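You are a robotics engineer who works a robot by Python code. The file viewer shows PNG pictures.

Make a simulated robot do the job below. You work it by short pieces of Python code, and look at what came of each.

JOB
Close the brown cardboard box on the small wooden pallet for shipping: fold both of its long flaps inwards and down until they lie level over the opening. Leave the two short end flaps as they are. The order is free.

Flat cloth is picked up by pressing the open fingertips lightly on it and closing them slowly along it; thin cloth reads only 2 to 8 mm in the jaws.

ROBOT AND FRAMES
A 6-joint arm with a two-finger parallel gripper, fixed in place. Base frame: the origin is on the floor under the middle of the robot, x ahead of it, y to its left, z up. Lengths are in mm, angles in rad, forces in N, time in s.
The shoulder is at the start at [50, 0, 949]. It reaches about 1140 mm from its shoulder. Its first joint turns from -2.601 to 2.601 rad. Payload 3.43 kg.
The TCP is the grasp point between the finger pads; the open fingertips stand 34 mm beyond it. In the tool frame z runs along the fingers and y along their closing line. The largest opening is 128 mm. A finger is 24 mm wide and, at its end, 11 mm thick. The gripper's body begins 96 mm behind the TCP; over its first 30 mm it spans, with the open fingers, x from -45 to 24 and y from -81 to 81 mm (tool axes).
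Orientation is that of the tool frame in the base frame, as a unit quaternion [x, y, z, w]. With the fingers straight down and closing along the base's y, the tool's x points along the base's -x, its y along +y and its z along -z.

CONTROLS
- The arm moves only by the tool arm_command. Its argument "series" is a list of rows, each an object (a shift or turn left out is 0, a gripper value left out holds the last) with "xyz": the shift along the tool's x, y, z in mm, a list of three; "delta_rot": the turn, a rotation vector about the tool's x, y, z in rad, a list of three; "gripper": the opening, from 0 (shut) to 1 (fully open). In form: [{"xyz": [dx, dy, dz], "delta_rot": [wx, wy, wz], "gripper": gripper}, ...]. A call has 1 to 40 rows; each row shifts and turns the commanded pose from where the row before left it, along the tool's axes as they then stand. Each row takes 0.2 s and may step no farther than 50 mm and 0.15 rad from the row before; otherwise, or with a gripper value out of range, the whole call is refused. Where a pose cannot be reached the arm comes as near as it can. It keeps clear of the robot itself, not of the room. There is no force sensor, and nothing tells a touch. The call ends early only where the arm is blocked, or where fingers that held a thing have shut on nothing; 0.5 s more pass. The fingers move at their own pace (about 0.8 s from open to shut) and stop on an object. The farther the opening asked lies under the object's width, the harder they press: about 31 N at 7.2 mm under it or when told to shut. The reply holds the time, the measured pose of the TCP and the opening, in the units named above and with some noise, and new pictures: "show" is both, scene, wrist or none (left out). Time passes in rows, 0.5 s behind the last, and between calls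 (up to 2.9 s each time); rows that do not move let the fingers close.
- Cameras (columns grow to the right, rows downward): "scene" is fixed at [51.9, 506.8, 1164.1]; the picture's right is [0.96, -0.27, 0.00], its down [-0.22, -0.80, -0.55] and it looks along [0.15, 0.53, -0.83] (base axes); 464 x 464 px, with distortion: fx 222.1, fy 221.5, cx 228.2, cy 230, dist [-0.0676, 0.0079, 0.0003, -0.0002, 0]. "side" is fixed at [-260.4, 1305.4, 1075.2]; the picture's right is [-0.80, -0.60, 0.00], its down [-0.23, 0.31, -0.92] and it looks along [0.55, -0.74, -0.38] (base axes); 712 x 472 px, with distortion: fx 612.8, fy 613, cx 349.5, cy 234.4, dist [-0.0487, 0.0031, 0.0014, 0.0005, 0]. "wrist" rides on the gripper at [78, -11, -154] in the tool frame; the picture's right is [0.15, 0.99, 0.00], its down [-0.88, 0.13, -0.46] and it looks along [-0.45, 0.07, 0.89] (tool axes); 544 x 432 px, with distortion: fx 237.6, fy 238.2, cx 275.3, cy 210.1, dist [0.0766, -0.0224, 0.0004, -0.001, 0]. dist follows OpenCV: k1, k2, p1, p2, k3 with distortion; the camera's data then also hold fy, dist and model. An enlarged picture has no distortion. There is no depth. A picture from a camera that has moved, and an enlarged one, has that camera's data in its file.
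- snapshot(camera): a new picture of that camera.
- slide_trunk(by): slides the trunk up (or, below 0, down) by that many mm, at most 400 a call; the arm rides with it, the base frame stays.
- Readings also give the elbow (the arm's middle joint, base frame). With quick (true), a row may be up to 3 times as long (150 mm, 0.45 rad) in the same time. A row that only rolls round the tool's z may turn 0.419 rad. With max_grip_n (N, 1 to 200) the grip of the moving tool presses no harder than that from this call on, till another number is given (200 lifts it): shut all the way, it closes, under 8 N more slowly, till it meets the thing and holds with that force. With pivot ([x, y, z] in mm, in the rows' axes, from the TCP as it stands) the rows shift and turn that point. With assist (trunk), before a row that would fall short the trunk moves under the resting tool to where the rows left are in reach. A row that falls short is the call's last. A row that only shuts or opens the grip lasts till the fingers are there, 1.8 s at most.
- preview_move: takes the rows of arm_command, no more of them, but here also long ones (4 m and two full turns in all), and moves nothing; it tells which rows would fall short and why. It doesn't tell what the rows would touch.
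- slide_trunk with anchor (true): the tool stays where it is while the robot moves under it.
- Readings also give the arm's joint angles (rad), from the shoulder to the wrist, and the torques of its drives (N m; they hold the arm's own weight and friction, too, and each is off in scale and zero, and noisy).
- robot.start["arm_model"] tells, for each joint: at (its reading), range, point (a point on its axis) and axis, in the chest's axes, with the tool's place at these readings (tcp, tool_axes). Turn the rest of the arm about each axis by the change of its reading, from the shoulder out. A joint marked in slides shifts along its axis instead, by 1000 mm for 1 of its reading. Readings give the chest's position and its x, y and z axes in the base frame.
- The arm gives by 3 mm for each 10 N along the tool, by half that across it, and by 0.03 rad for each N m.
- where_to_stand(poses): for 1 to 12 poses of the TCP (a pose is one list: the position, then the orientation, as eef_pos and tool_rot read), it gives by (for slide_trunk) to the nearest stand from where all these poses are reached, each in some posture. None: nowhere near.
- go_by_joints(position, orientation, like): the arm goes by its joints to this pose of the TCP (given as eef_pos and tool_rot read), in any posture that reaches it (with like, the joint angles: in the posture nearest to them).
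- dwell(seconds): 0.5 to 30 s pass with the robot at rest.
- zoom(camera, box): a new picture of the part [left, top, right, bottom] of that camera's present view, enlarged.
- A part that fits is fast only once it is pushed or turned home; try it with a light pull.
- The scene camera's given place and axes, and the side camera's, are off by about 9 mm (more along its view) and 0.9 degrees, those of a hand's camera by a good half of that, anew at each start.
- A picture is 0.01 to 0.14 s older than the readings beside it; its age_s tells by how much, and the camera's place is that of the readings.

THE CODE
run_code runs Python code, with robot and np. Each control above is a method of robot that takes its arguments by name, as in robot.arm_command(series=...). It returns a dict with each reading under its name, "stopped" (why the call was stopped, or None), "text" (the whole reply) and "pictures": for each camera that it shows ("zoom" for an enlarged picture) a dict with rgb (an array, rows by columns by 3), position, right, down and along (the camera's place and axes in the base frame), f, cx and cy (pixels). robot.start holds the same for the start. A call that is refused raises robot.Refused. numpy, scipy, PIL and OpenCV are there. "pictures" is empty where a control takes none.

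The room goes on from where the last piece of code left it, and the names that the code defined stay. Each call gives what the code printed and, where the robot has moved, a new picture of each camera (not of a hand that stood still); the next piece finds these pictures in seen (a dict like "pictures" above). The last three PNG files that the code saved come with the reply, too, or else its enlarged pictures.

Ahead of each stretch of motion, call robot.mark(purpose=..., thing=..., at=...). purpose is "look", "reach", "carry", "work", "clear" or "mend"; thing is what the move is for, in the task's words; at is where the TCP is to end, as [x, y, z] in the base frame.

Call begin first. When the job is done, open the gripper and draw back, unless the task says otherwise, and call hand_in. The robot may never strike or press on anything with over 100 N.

Request:
begin()

```text
The code runs in /workdir/runs/start0.
t: 0.0
eef_pos: [-81.5, 587.7, 857.0]
tool_rot: [0.0, 1.0, 0.0, 0.001]
gripper_width: 127.9
joint angles: [-1.791, 1.82, 0.0, 0.101, 0.0, -1.82, 1.791]
joint torques: [-1.49, 17.46, -1.21, 6.63, 0.18, -0.15, -0.02]
elbow: [-59.5, 491.9, 1078.6]
trunk travel left (down, up): [-424.0, 286.0]
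chest position: [0.2, 0.5, 949.3]
chest axes: [[1.0, -0.0002, 0.0002], [0.0002, 1.0, -0.0001], [-0.0002, 0.0001, 1.0]]
at 0 s; pictures: scene, wrist, side
```

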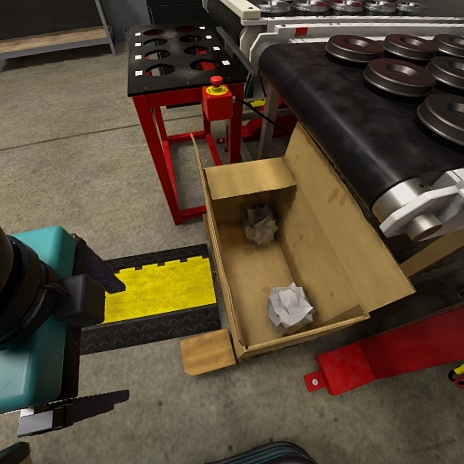

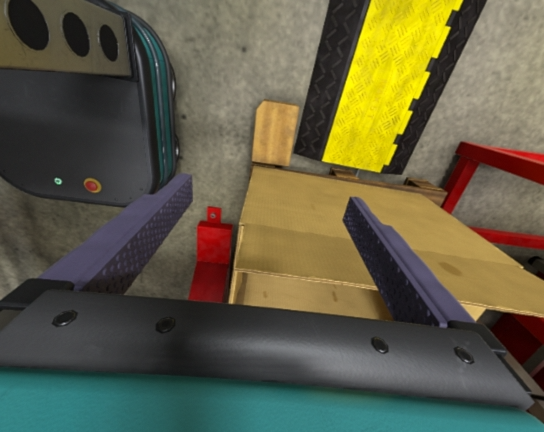

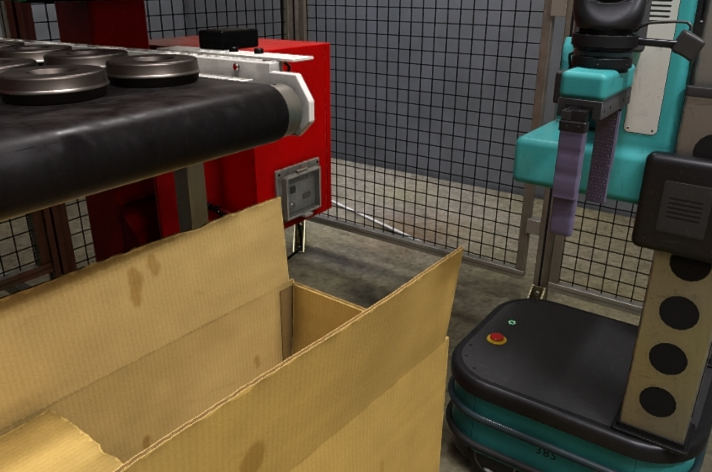

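```python
import json
from PIL import Image
print(robot.start.keys())
print(robot.start['arm_model'])
for k,p in robot.start['pictures'].items():
    print(k,{a:b for a,b in p.items() if a!='rgb'})
    im=Image.fromarray(p['rgb']); im.resize((im.width*2,im.height*2),Image.LANCZOS).save(f'{k}0.png')
```

```text
dict_keys(['stopped', 'text', 't', 'eef_pos', 'tool_rot', 'gripper_width', 'joint angles', 'joint torques', 'elbow', 'trunk travel left (down, up)', 'chest position', 'chest axes', 'pictures', 'arm_model'])
{'at': [-1.79071, 1.81968, 0.0, 0.10158, 0.0, -1.81951, 1.79071], 'range': [[-2.56563, 2.56563], [0.66323, 2.40855], [0.0, 0.0], [0.0, 0.38397], [-2.86234, 2.86234], [-2.00713, 2.00713], [-3.00197, 3.00197]], 'point': [[50.2, 0.0, -129.9], [50.2, -0.1, 0.1], [-34.3, 378.3, 98.7], [-60.0, 493.3, 128.6], [-60.0, 493.3, 128.6], [-81.1, 587.9, 153.3], [-81.1, 587.9, 88.3]], 'axis': [[-0.0002, 0.0001, -1.0], [0.9759, 0.2181, -0.0002], [0.0, 0.0, 0.0], [-0.2113, 0.9459, 0.2464], [-0.2113, 0.9459, 0.2464], [0.9759, 0.2181, -0.0002], [-0.0002, 0.0001, -1.0]], 'slides': [False, False, False, True, False, False, False], 'tcp': [-81.2, 587.9, -92.7], 'tool_axes': [[-1.0, 0.0001, 0.0002], [0.0001, 1.0, 0.0001], [-0.0002, 0.0001, -1.0]]}
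scene {'position': array([  51.9,  506.8, 1164.1]), 'right': array([ 0.9638, -0.2667,  0.    ]), 'down': array([-0.222 , -0.8024, -0.554 ]), 'along': array([ 0.1478,  0.5339, -0.8325]), 'f': 222.1, 'cx': 228.2, 'cy': 230.0, 'fy': 221.5, 'dist': array([-0.0676,  0.0079,  0.0003, -0.0002,  0.    ]), 'model': 'radial', 'age_s': 0.02}
wrist {'position': array([-160.8,  577.2, 1008.6]), 'right': array([-1.446e-01,  9.895e-01,  3.000e-04]), 'down': array([0.8803, 0.1285, 0.4566]), 'along': array([ 0.4517,  0.0664, -0.8897]), 'f': 237.6, 'cx': 275.3, 'cy': 210.1, 'fy': 238.2, 'dist': array([ 0.0766, -0.0224,  0.0004, -0.001 ,  0.    ]), 'model': 'radial', 'age_s': 0.033}
side {'position': array([-260.4, 1305.4, 1075.2]), 'right': array([-0.802 , -0.5973,  0.    ]), 'down': array([-0.2288,  0.3072, -0.9237]), 'along': array([ 0.5517, -0.7408, -0.3831]), 'f': 612.8, 'cx': 349.5, 'cy': 234.4, 'fy': 613.0, 'dist': array([-0.0487,  0.0031,  0.0014,  0.0005,  0.    ]), 'model': 'radial', 'age_s': 0.043}
at 0 s; pictures: scene0.png, wrist0.png, side0.png
```

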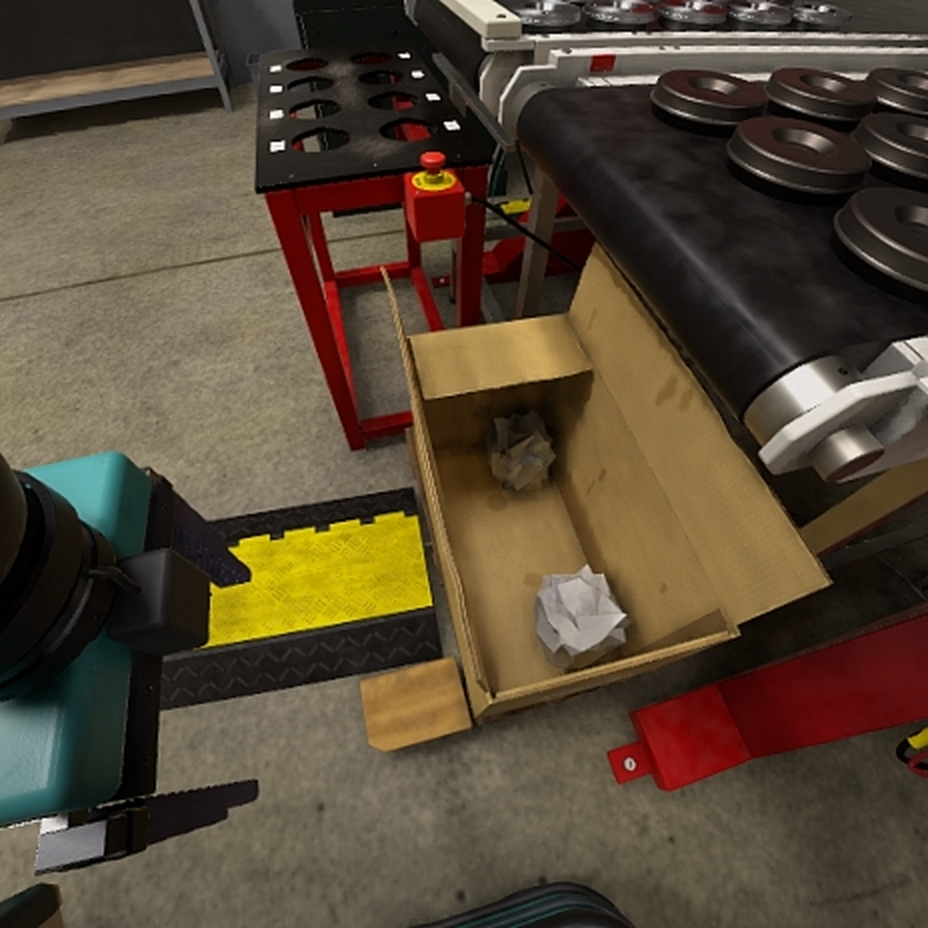

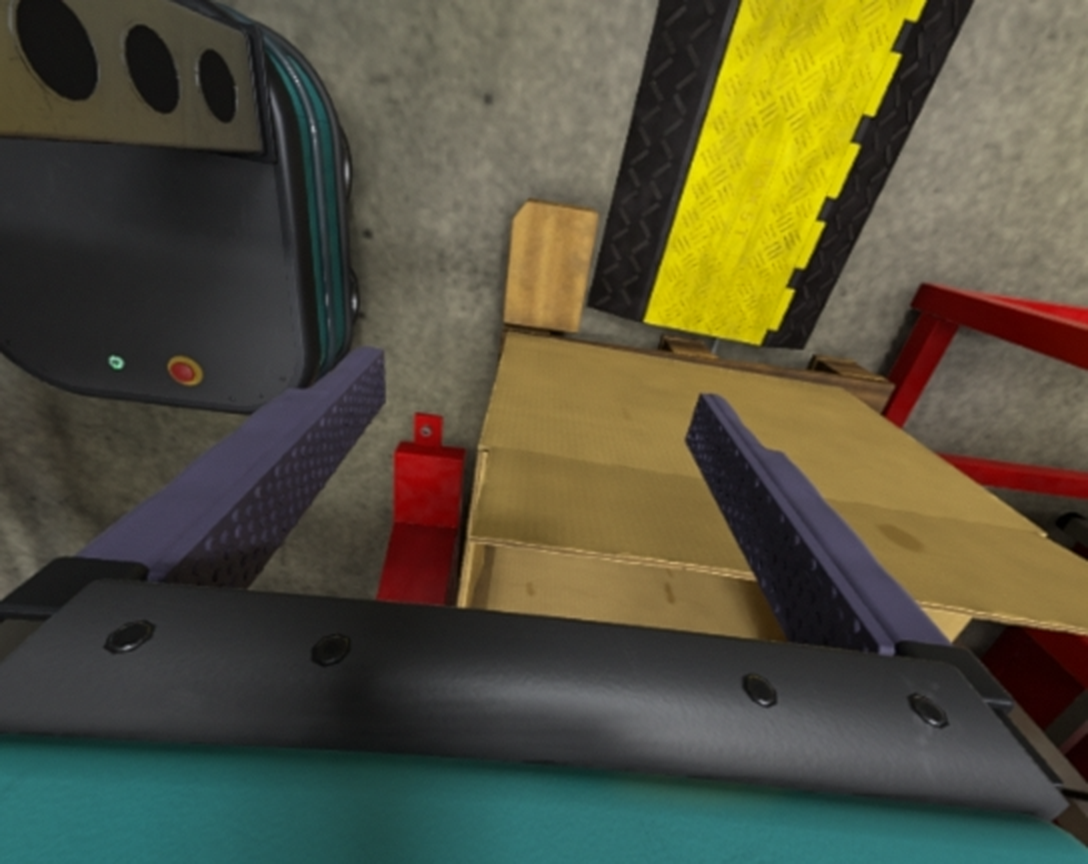

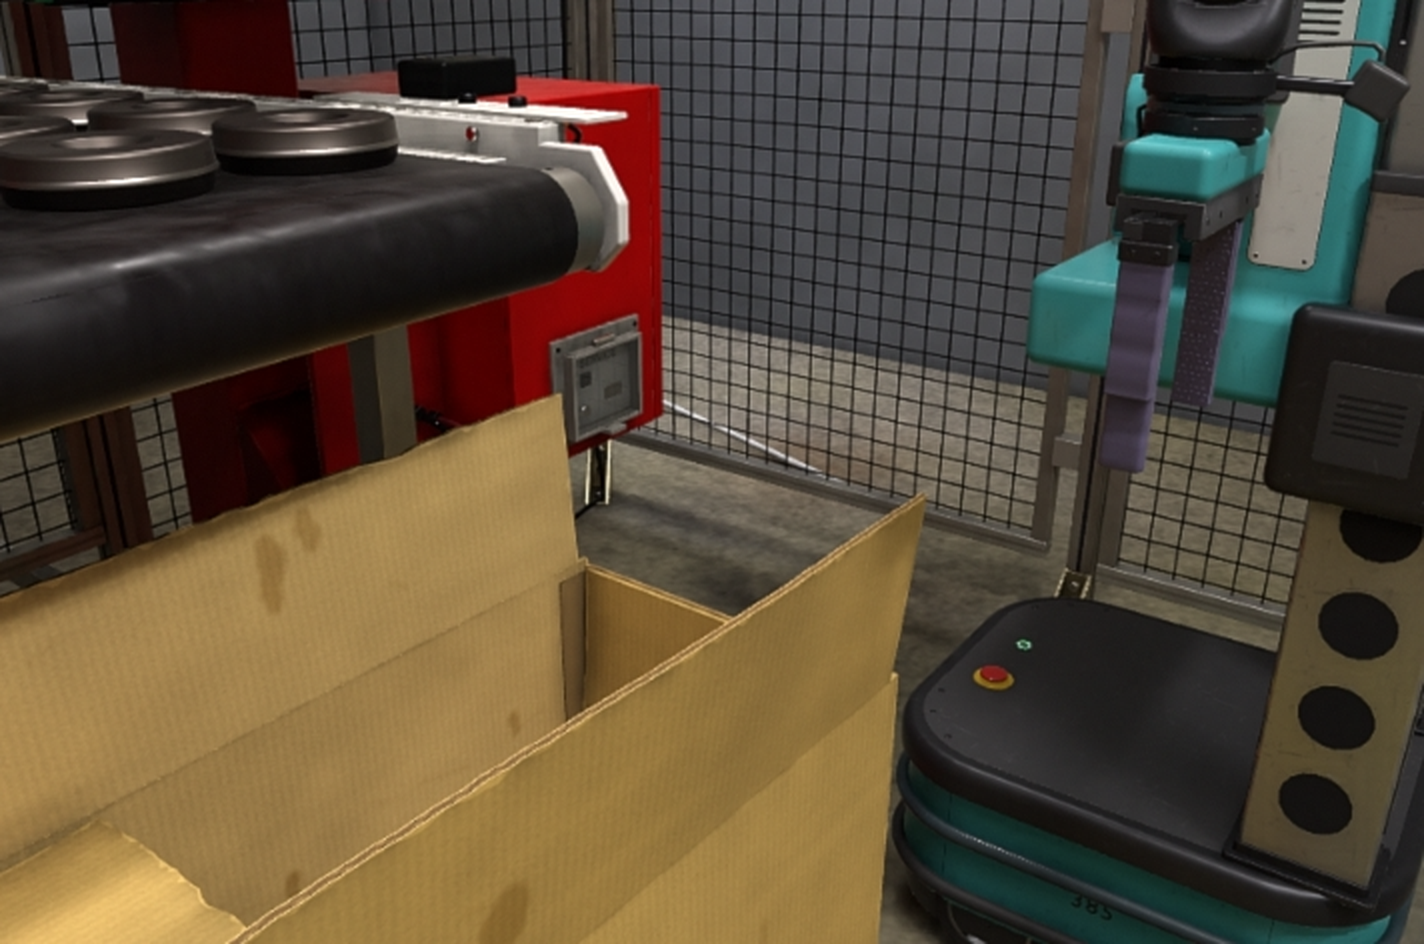

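```python
Z={}
for name,cam,box in [('sA','scene',[170,110,350,290]),('sB','scene',[205,220,425,380]),('sC','scene',[300,120,464,330])]:
    r=robot.zoom(camera=cam,box=box)
    p=r['pictures']['zoom']; Z[name]=p
    print(name,p['rgb'].shape,{a:b for a,b in p.items() if a!='rgb'})
    Image.fromarray(p['rgb']).save(name+'.png')
```

```text
sA (464, 464, 3) {'position': array([  51.9,  506.8, 1164.1]), 'right': array([ 0.9638, -0.2667,  0.    ]), 'down': array([-0.222 , -0.8024, -0.554 ]), 'along': array([ 0.1478,  0.5339, -0.8325]), 'f': 550.4, 'cx': 148.4, 'cy': 311.0, 'age_s': 0.02}
sB (464, 464, 3) {'position': array([  51.9,  506.8, 1164.1]), 'right': array([ 0.9638, -0.2667,  0.    ]), 'down': array([-0.222 , -0.8024, -0.554 ]), 'along': array([ 0.1478,  0.5339, -0.8325]), 'f': 431.9, 'cx': 46.5, 'cy': 83.0, 'age_s': 0.02}
sC (464, 464, 3) {'position': array([  51.9,  506.8, 1164.1]), 'right': array([ 0.9638, -0.2667,  0.    ]), 'down': array([-0.222 , -0.8024, -0.554 ]), 'along': array([ 0.1478,  0.5339, -0.8325]), 'f': 445.4, 'cx': -82.4, 'cy': 243.7, 'age_s': 0.02}
at 0 s; pictures: sA.png, sB.png, sC.png
```

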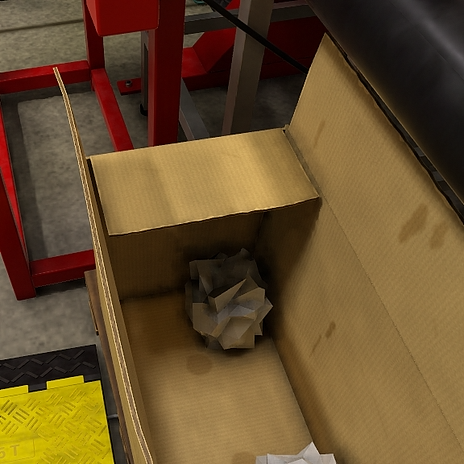

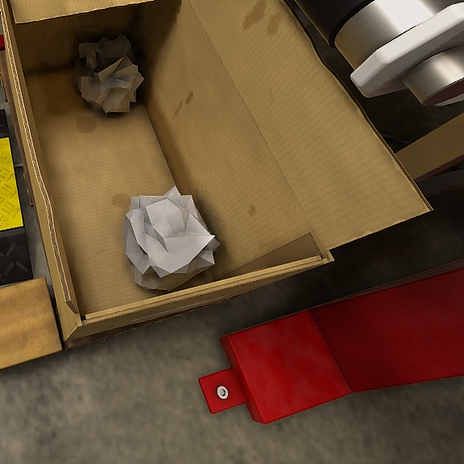

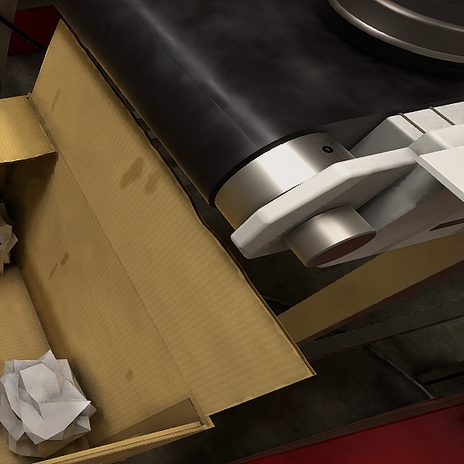

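```python
import cv2
def zz(name,cam,box):
    r=robot.zoom(camera=cam,box=box)
    p=r['pictures']['zoom']; Z[name]=p
    im=Image.fromarray(p['rgb']); im.resize((im.width*2,im.height*2),Image.LANCZOS).save(name+'.png')
    return p
zz('s1','scene',[210,310,280,380]); zz('s2','scene',[340,260,425,345]); zz('s3','scene',[180,110,310,220]);
```

```text
at 0 s; pictures: s1.png, s2.png, s3.png
```

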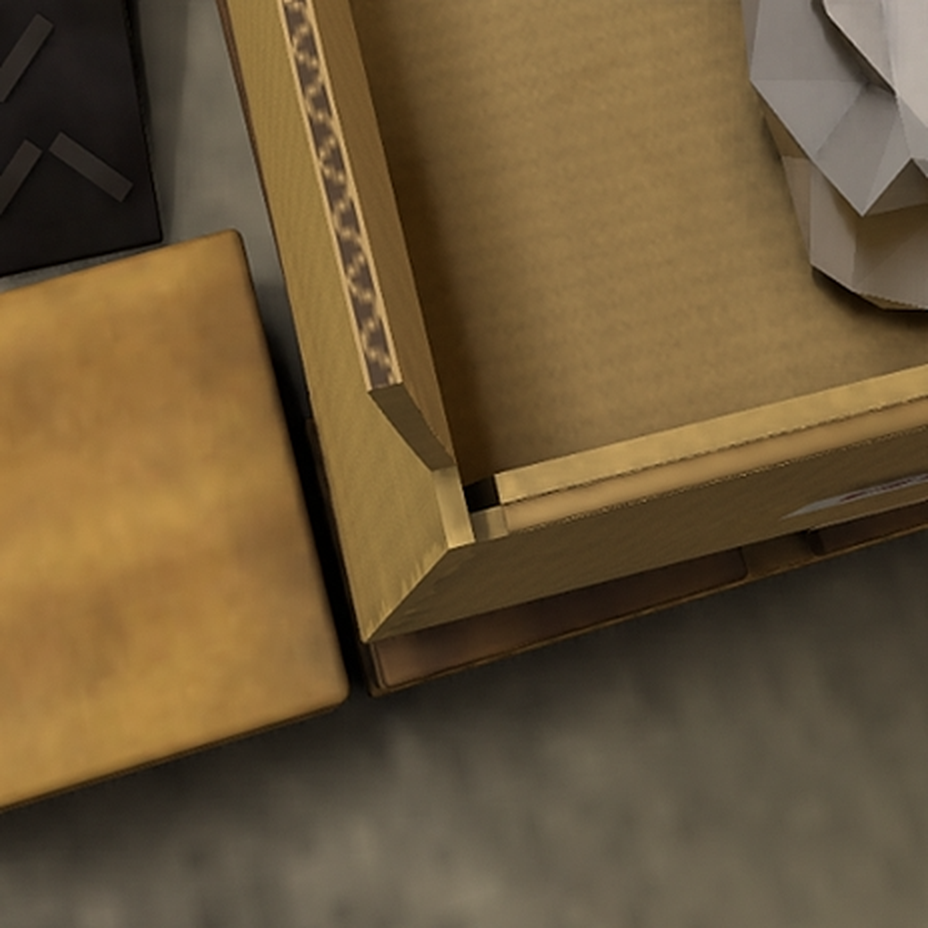

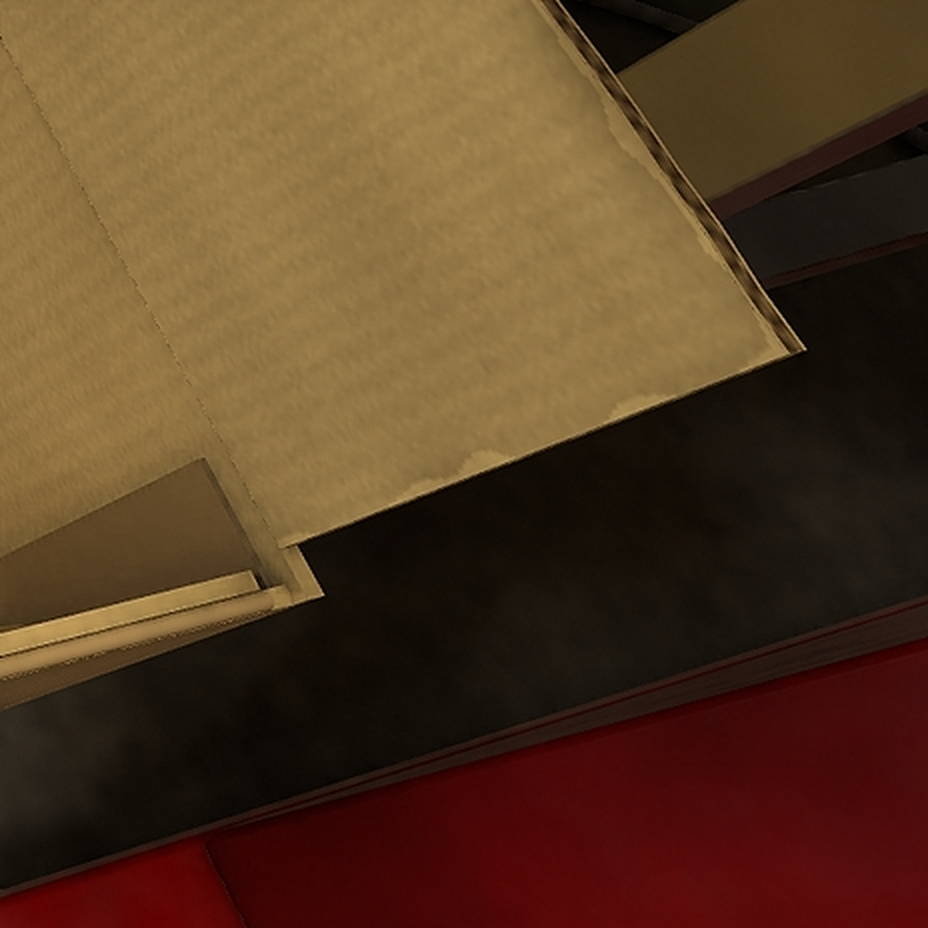

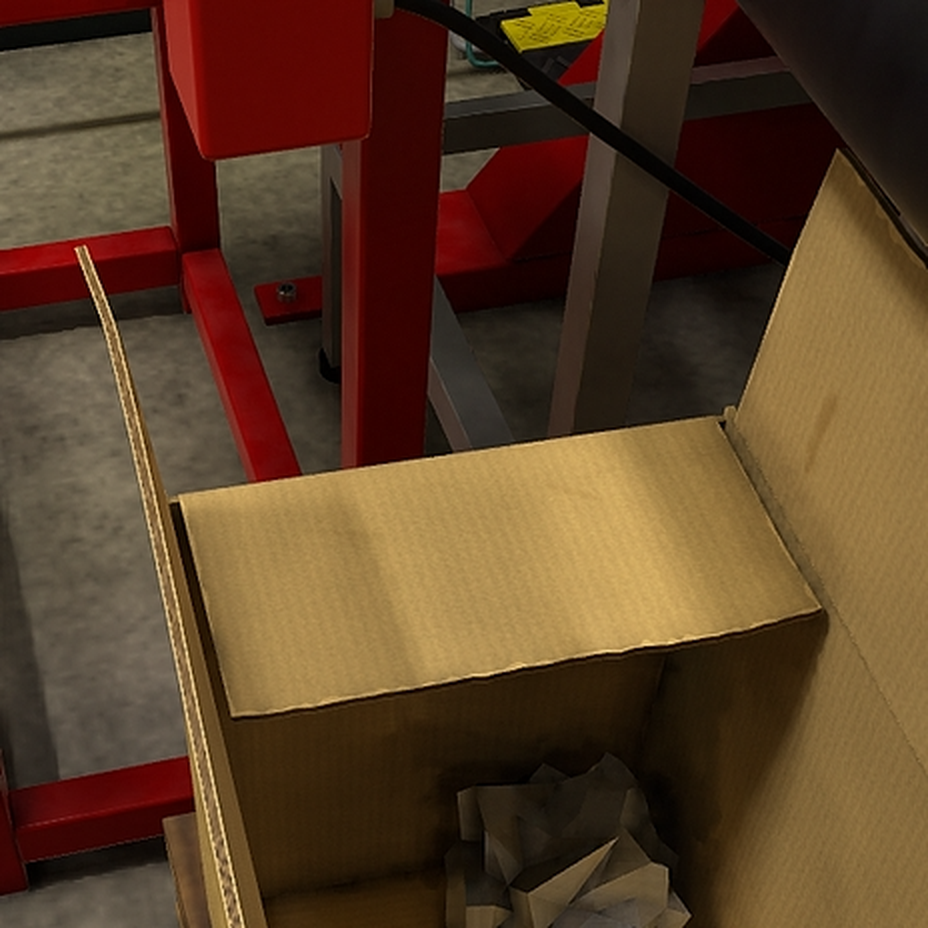

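```python
zz('d1','side',[240,180,480,360]); zz('w1','wrist',[200,150,340,310]); zz('w2','wrist',[400,180,544,330]);
```

```text
at 0 s; pictures: d1.png, w1.png, w2.png
```

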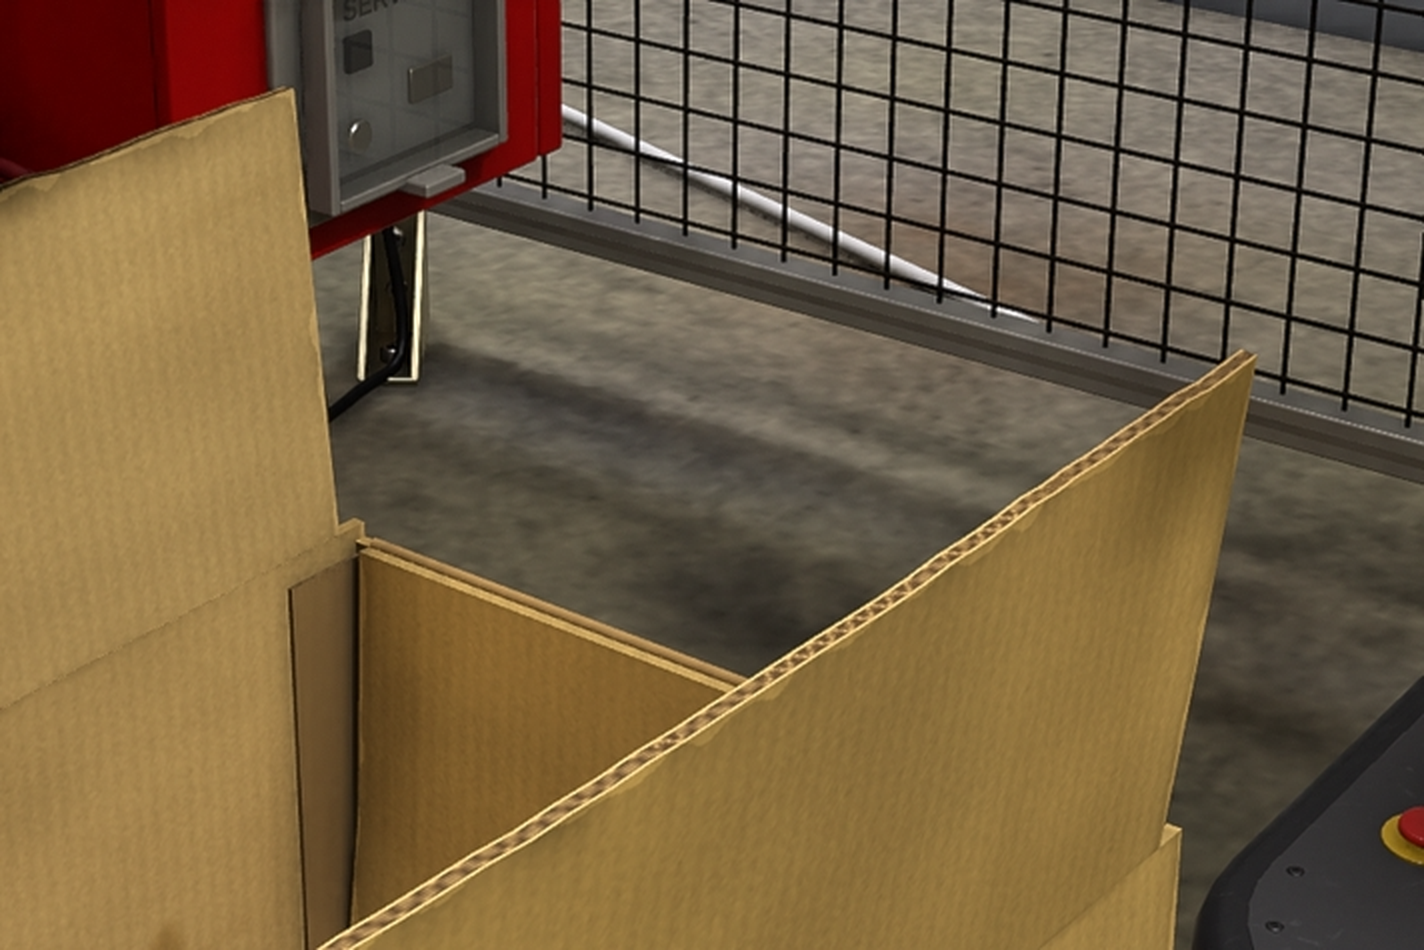

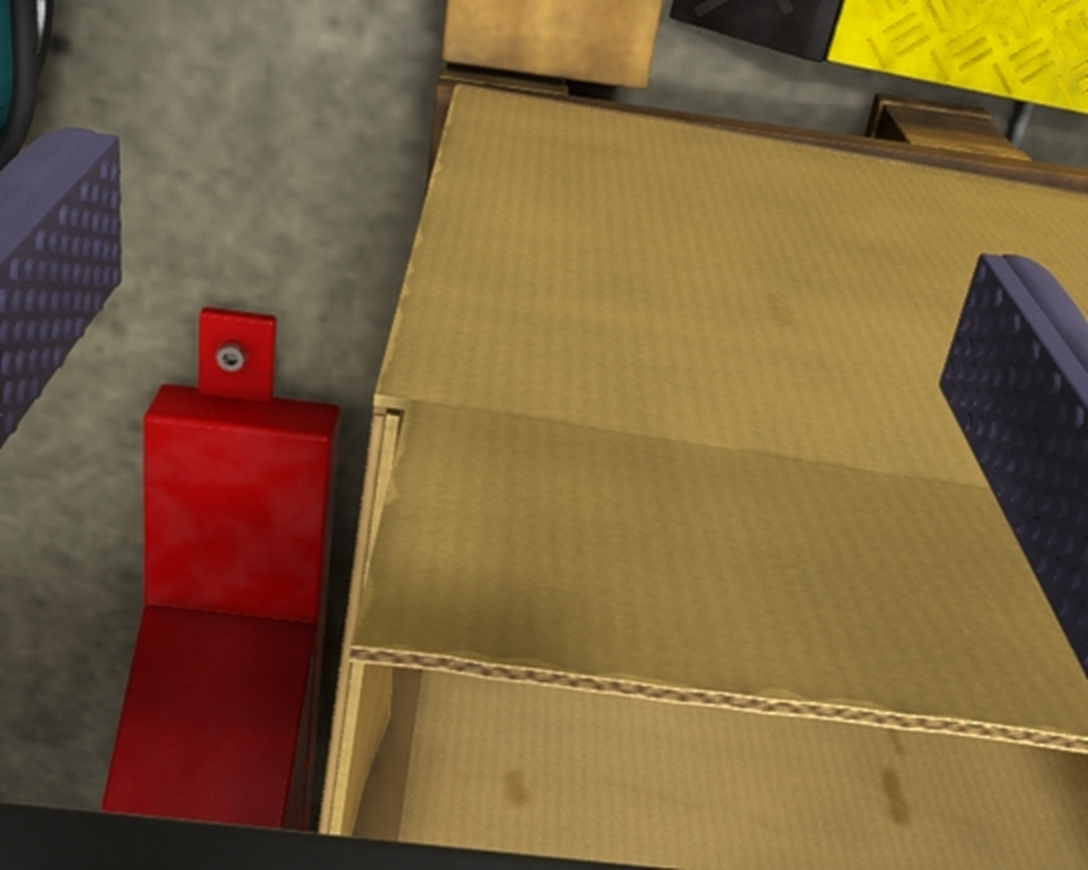

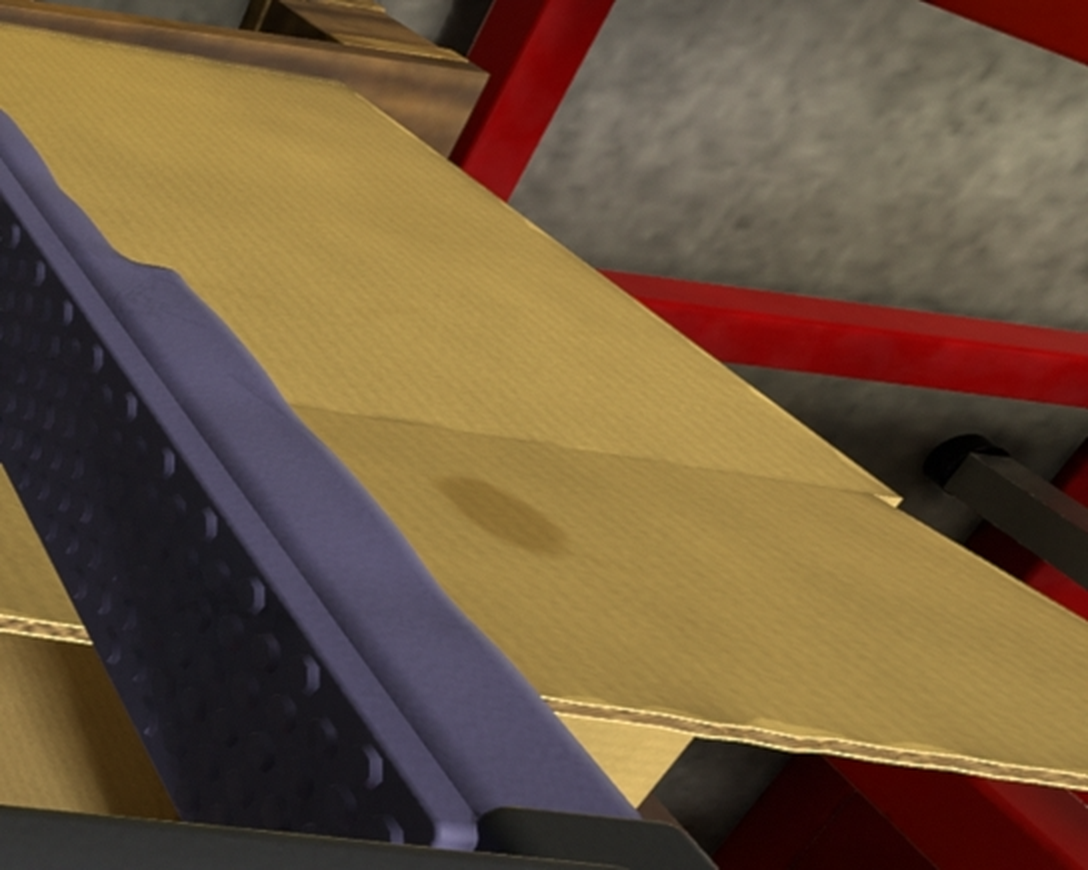

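```python
P0=robot.start['pictures']
for k in P0: Z[k]=P0[k]
def ray(p,uv,s=2):
    if isinstance(p,str): p=Z[p]
    u=(uv[0]+.5)/s-.5; v=(uv[1]+.5)/s-.5
    K=np.array([[p['f'],0,p['cx']],[0,p.get('fy',p['f']),p['cy']],[0,0,1]])
    d=p.get('dist',None)
    if d is None: x,y=(u-p['cx'])/p['f'],(v-p['cy'])/p.get('fy',p['f'])
    else: x,y=cv2.undistortPointsIter(np.array([[[u,v]]],float),K,np.array(d,float),None,None,(3,100,1e-9))[0,0]
    D=x*np.array(p['right'])+y*np.array(p['down'])+np.array(p['along'])
    return np.array(p['position'],float),D/np.linalg.norm(D)
def tri(*obs):
    A=np.zeros((3,3));b=np.zeros(3);R=[ray(*o) for o in obs]
    for o,d in R:
        M=np.eye(3)-np.outer(d,d);A+=M;b+=M@o
    X=np.linalg.solve(A,b)
    return X.round(1),[round(float(np.linalg.norm(np.cross(X-o,d))),1) for o,d in R]
def proj(p,X):
    if isinstance(p,str): p=Z[p]
    X=np.atleast_2d(np.array(X,float))-p['position']
    c=np.stack([X@p['right'],X@p['down'],X@p['along']],1)
    K=np.array([[p['f'],0,p['cx']],[0,p.get('fy',p['f']),p['cy']],[0,0,1]])
    d=np.array(p.get('dist',np.zeros(5)),float)
    return cv2.projectPoints(c,np.zeros(3),np.zeros(3),K,d)[0][:,0]
def onz(o,z):
    a,d=ray(*o); return (a+d*(z-a[2])/d[2]).round(1)
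OBS={
'A tip near':[('s1',(386,386)),('d1',(1248,353)),('w1',(352,653))],
'A wall corner near (outer)':[('s1',(447,547)),('d1',(1181,828)),('w1',(375,396))],
'B tip near':[('s2',(797,352)),('d1',(291,89))],
'B wall corner near':[('s2',(324,596)),('d1',(356,519))],
'B hinge near inner':[('s2',(277,548)),('d1',(338,533))],
'bottom near A':[('s1',(366,641)),('w1',(456,84))],
'A wall far corner':[('s3',(165,498)),('w2',(902,497))],
'short flap corner B':[('s3',(820,608)),('side',(100,822))],
'bolt':[('sB',(222,392),1),('w1',(230,357))],
'stainB':[('sA',(411,226),1),('side',(270,565))],
}
for k,o in OBS.items(): print(k,*tri(*o))
```

```text
A tip near [ 91.4 553.7 720.6] [6.0, 4.5, 4.2]
A wall corner near (outer) [107.3 540.1 554.7] [6.1, 4.6, 4.2]
B tip near [475.7 532.8 712.3] [2.7, 2.7]
B wall corner near [460.5 522.2 544.3] [0.1, 0.1]
B hinge near inner [455.5 536.9 545.7] [0.4, 0.4]
bottom near A [ 99.4 540.8 165.5] [3.5, 3.5]
A wall far corner [ 144.  1231.9  536.1] [4.4, 4.4]
short flap corner B [ 458.4 1022.7  555.9] [9.8, 9.8]
bolt [399.9 369.3  38.8] [1.6, 1.6]
stainB [471.5 854.3 670.8] [3.5, 3.5]
at 0 s; pictures: none, as the robot has not moved
```

```python
zz('d2','side',[520,150,640,250]); zz('s4','scene',[30,260,180,420]); zz('d3','side',[150,40,350,180]);
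```

```text
at 0 s; pictures: d2.png, s4.png, d3.png
```

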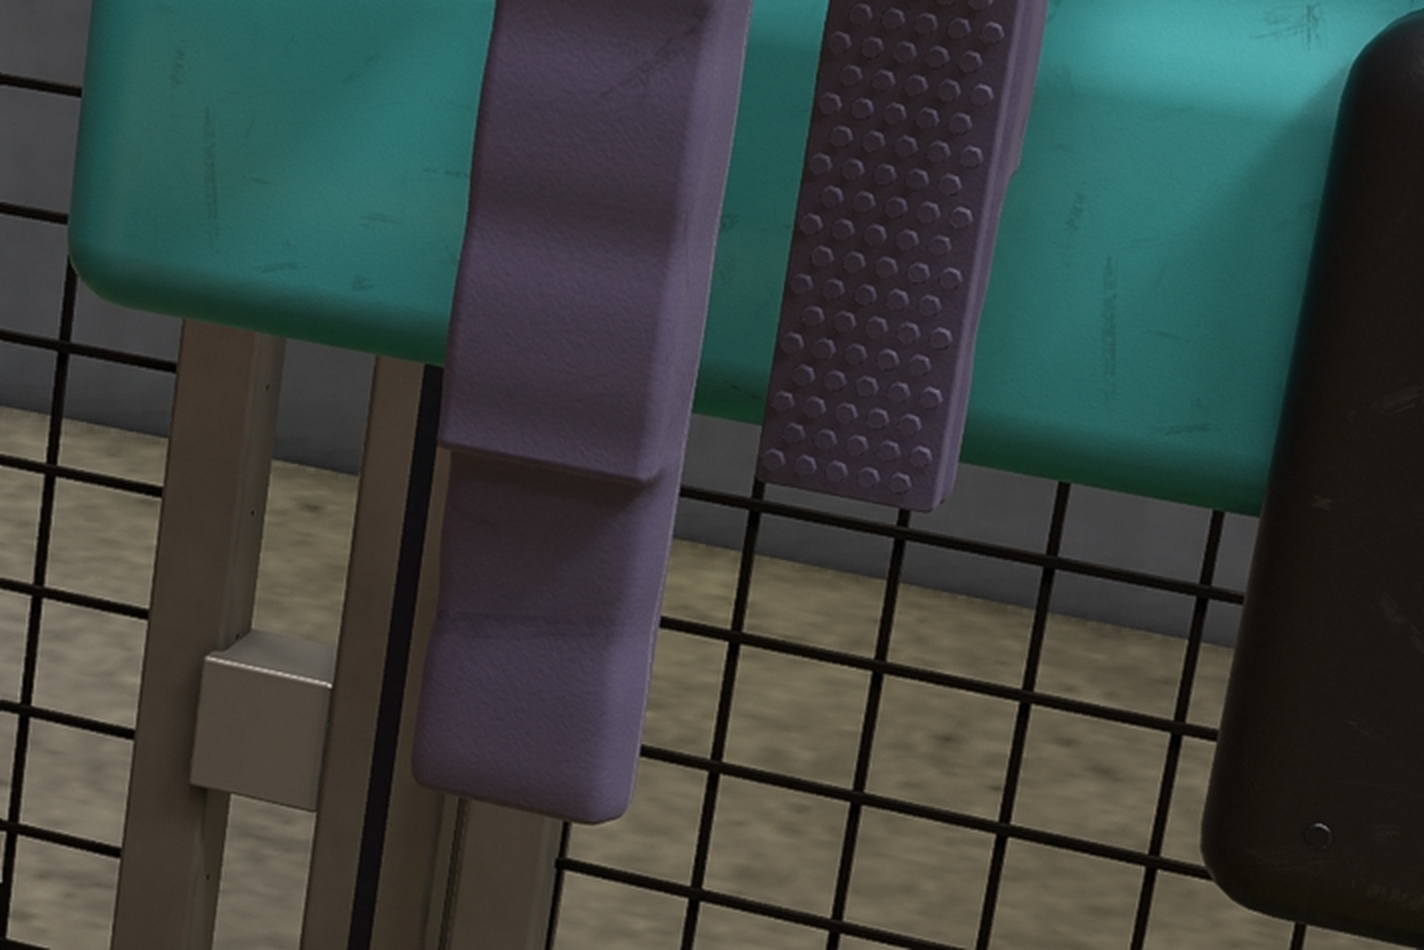

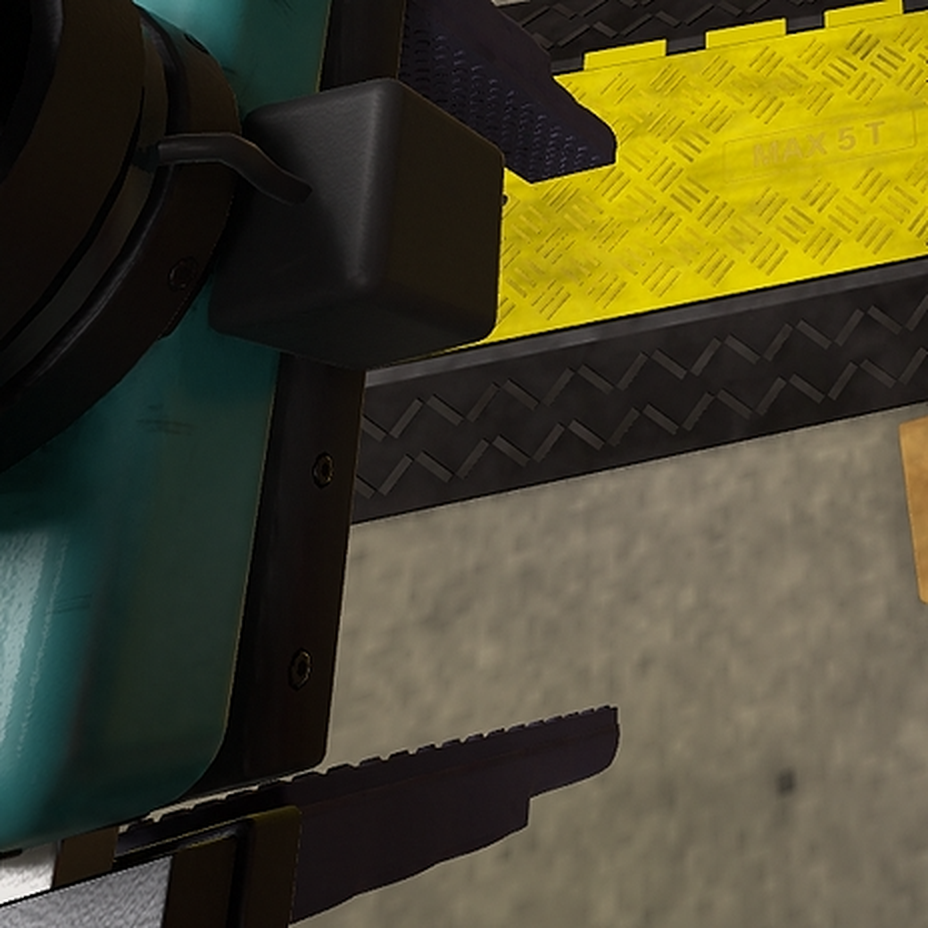

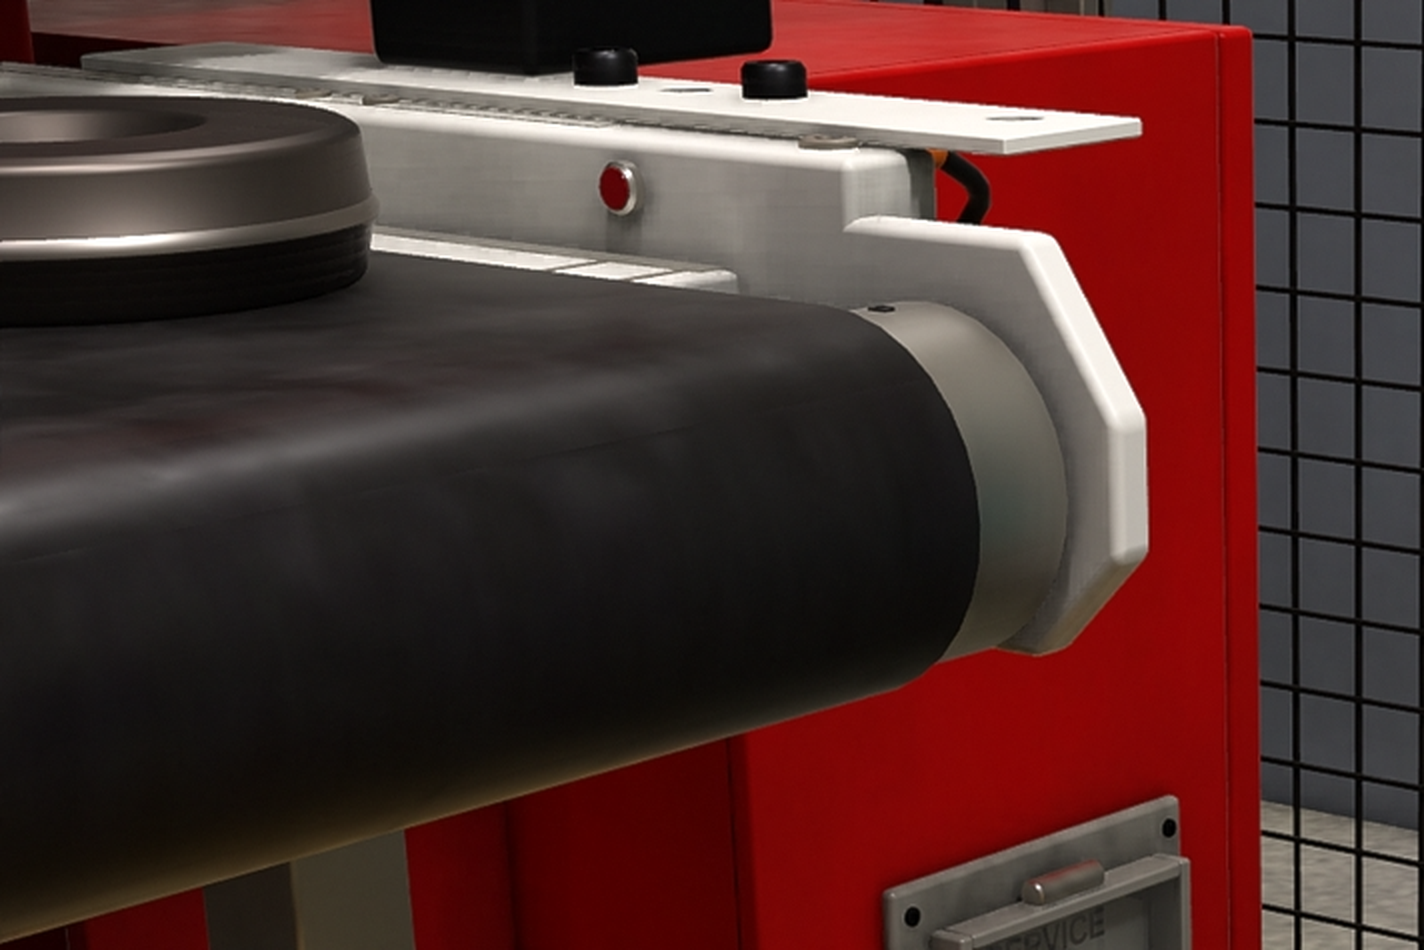

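```python
zz('s5','scene',[350,150,464,264]); zz('d4','side',[0,340,200,472]); zz('s6','scene',[170,30,330,170]);
```

```text
at 0 s; pictures: s5.png, d4.png, s6.png
```

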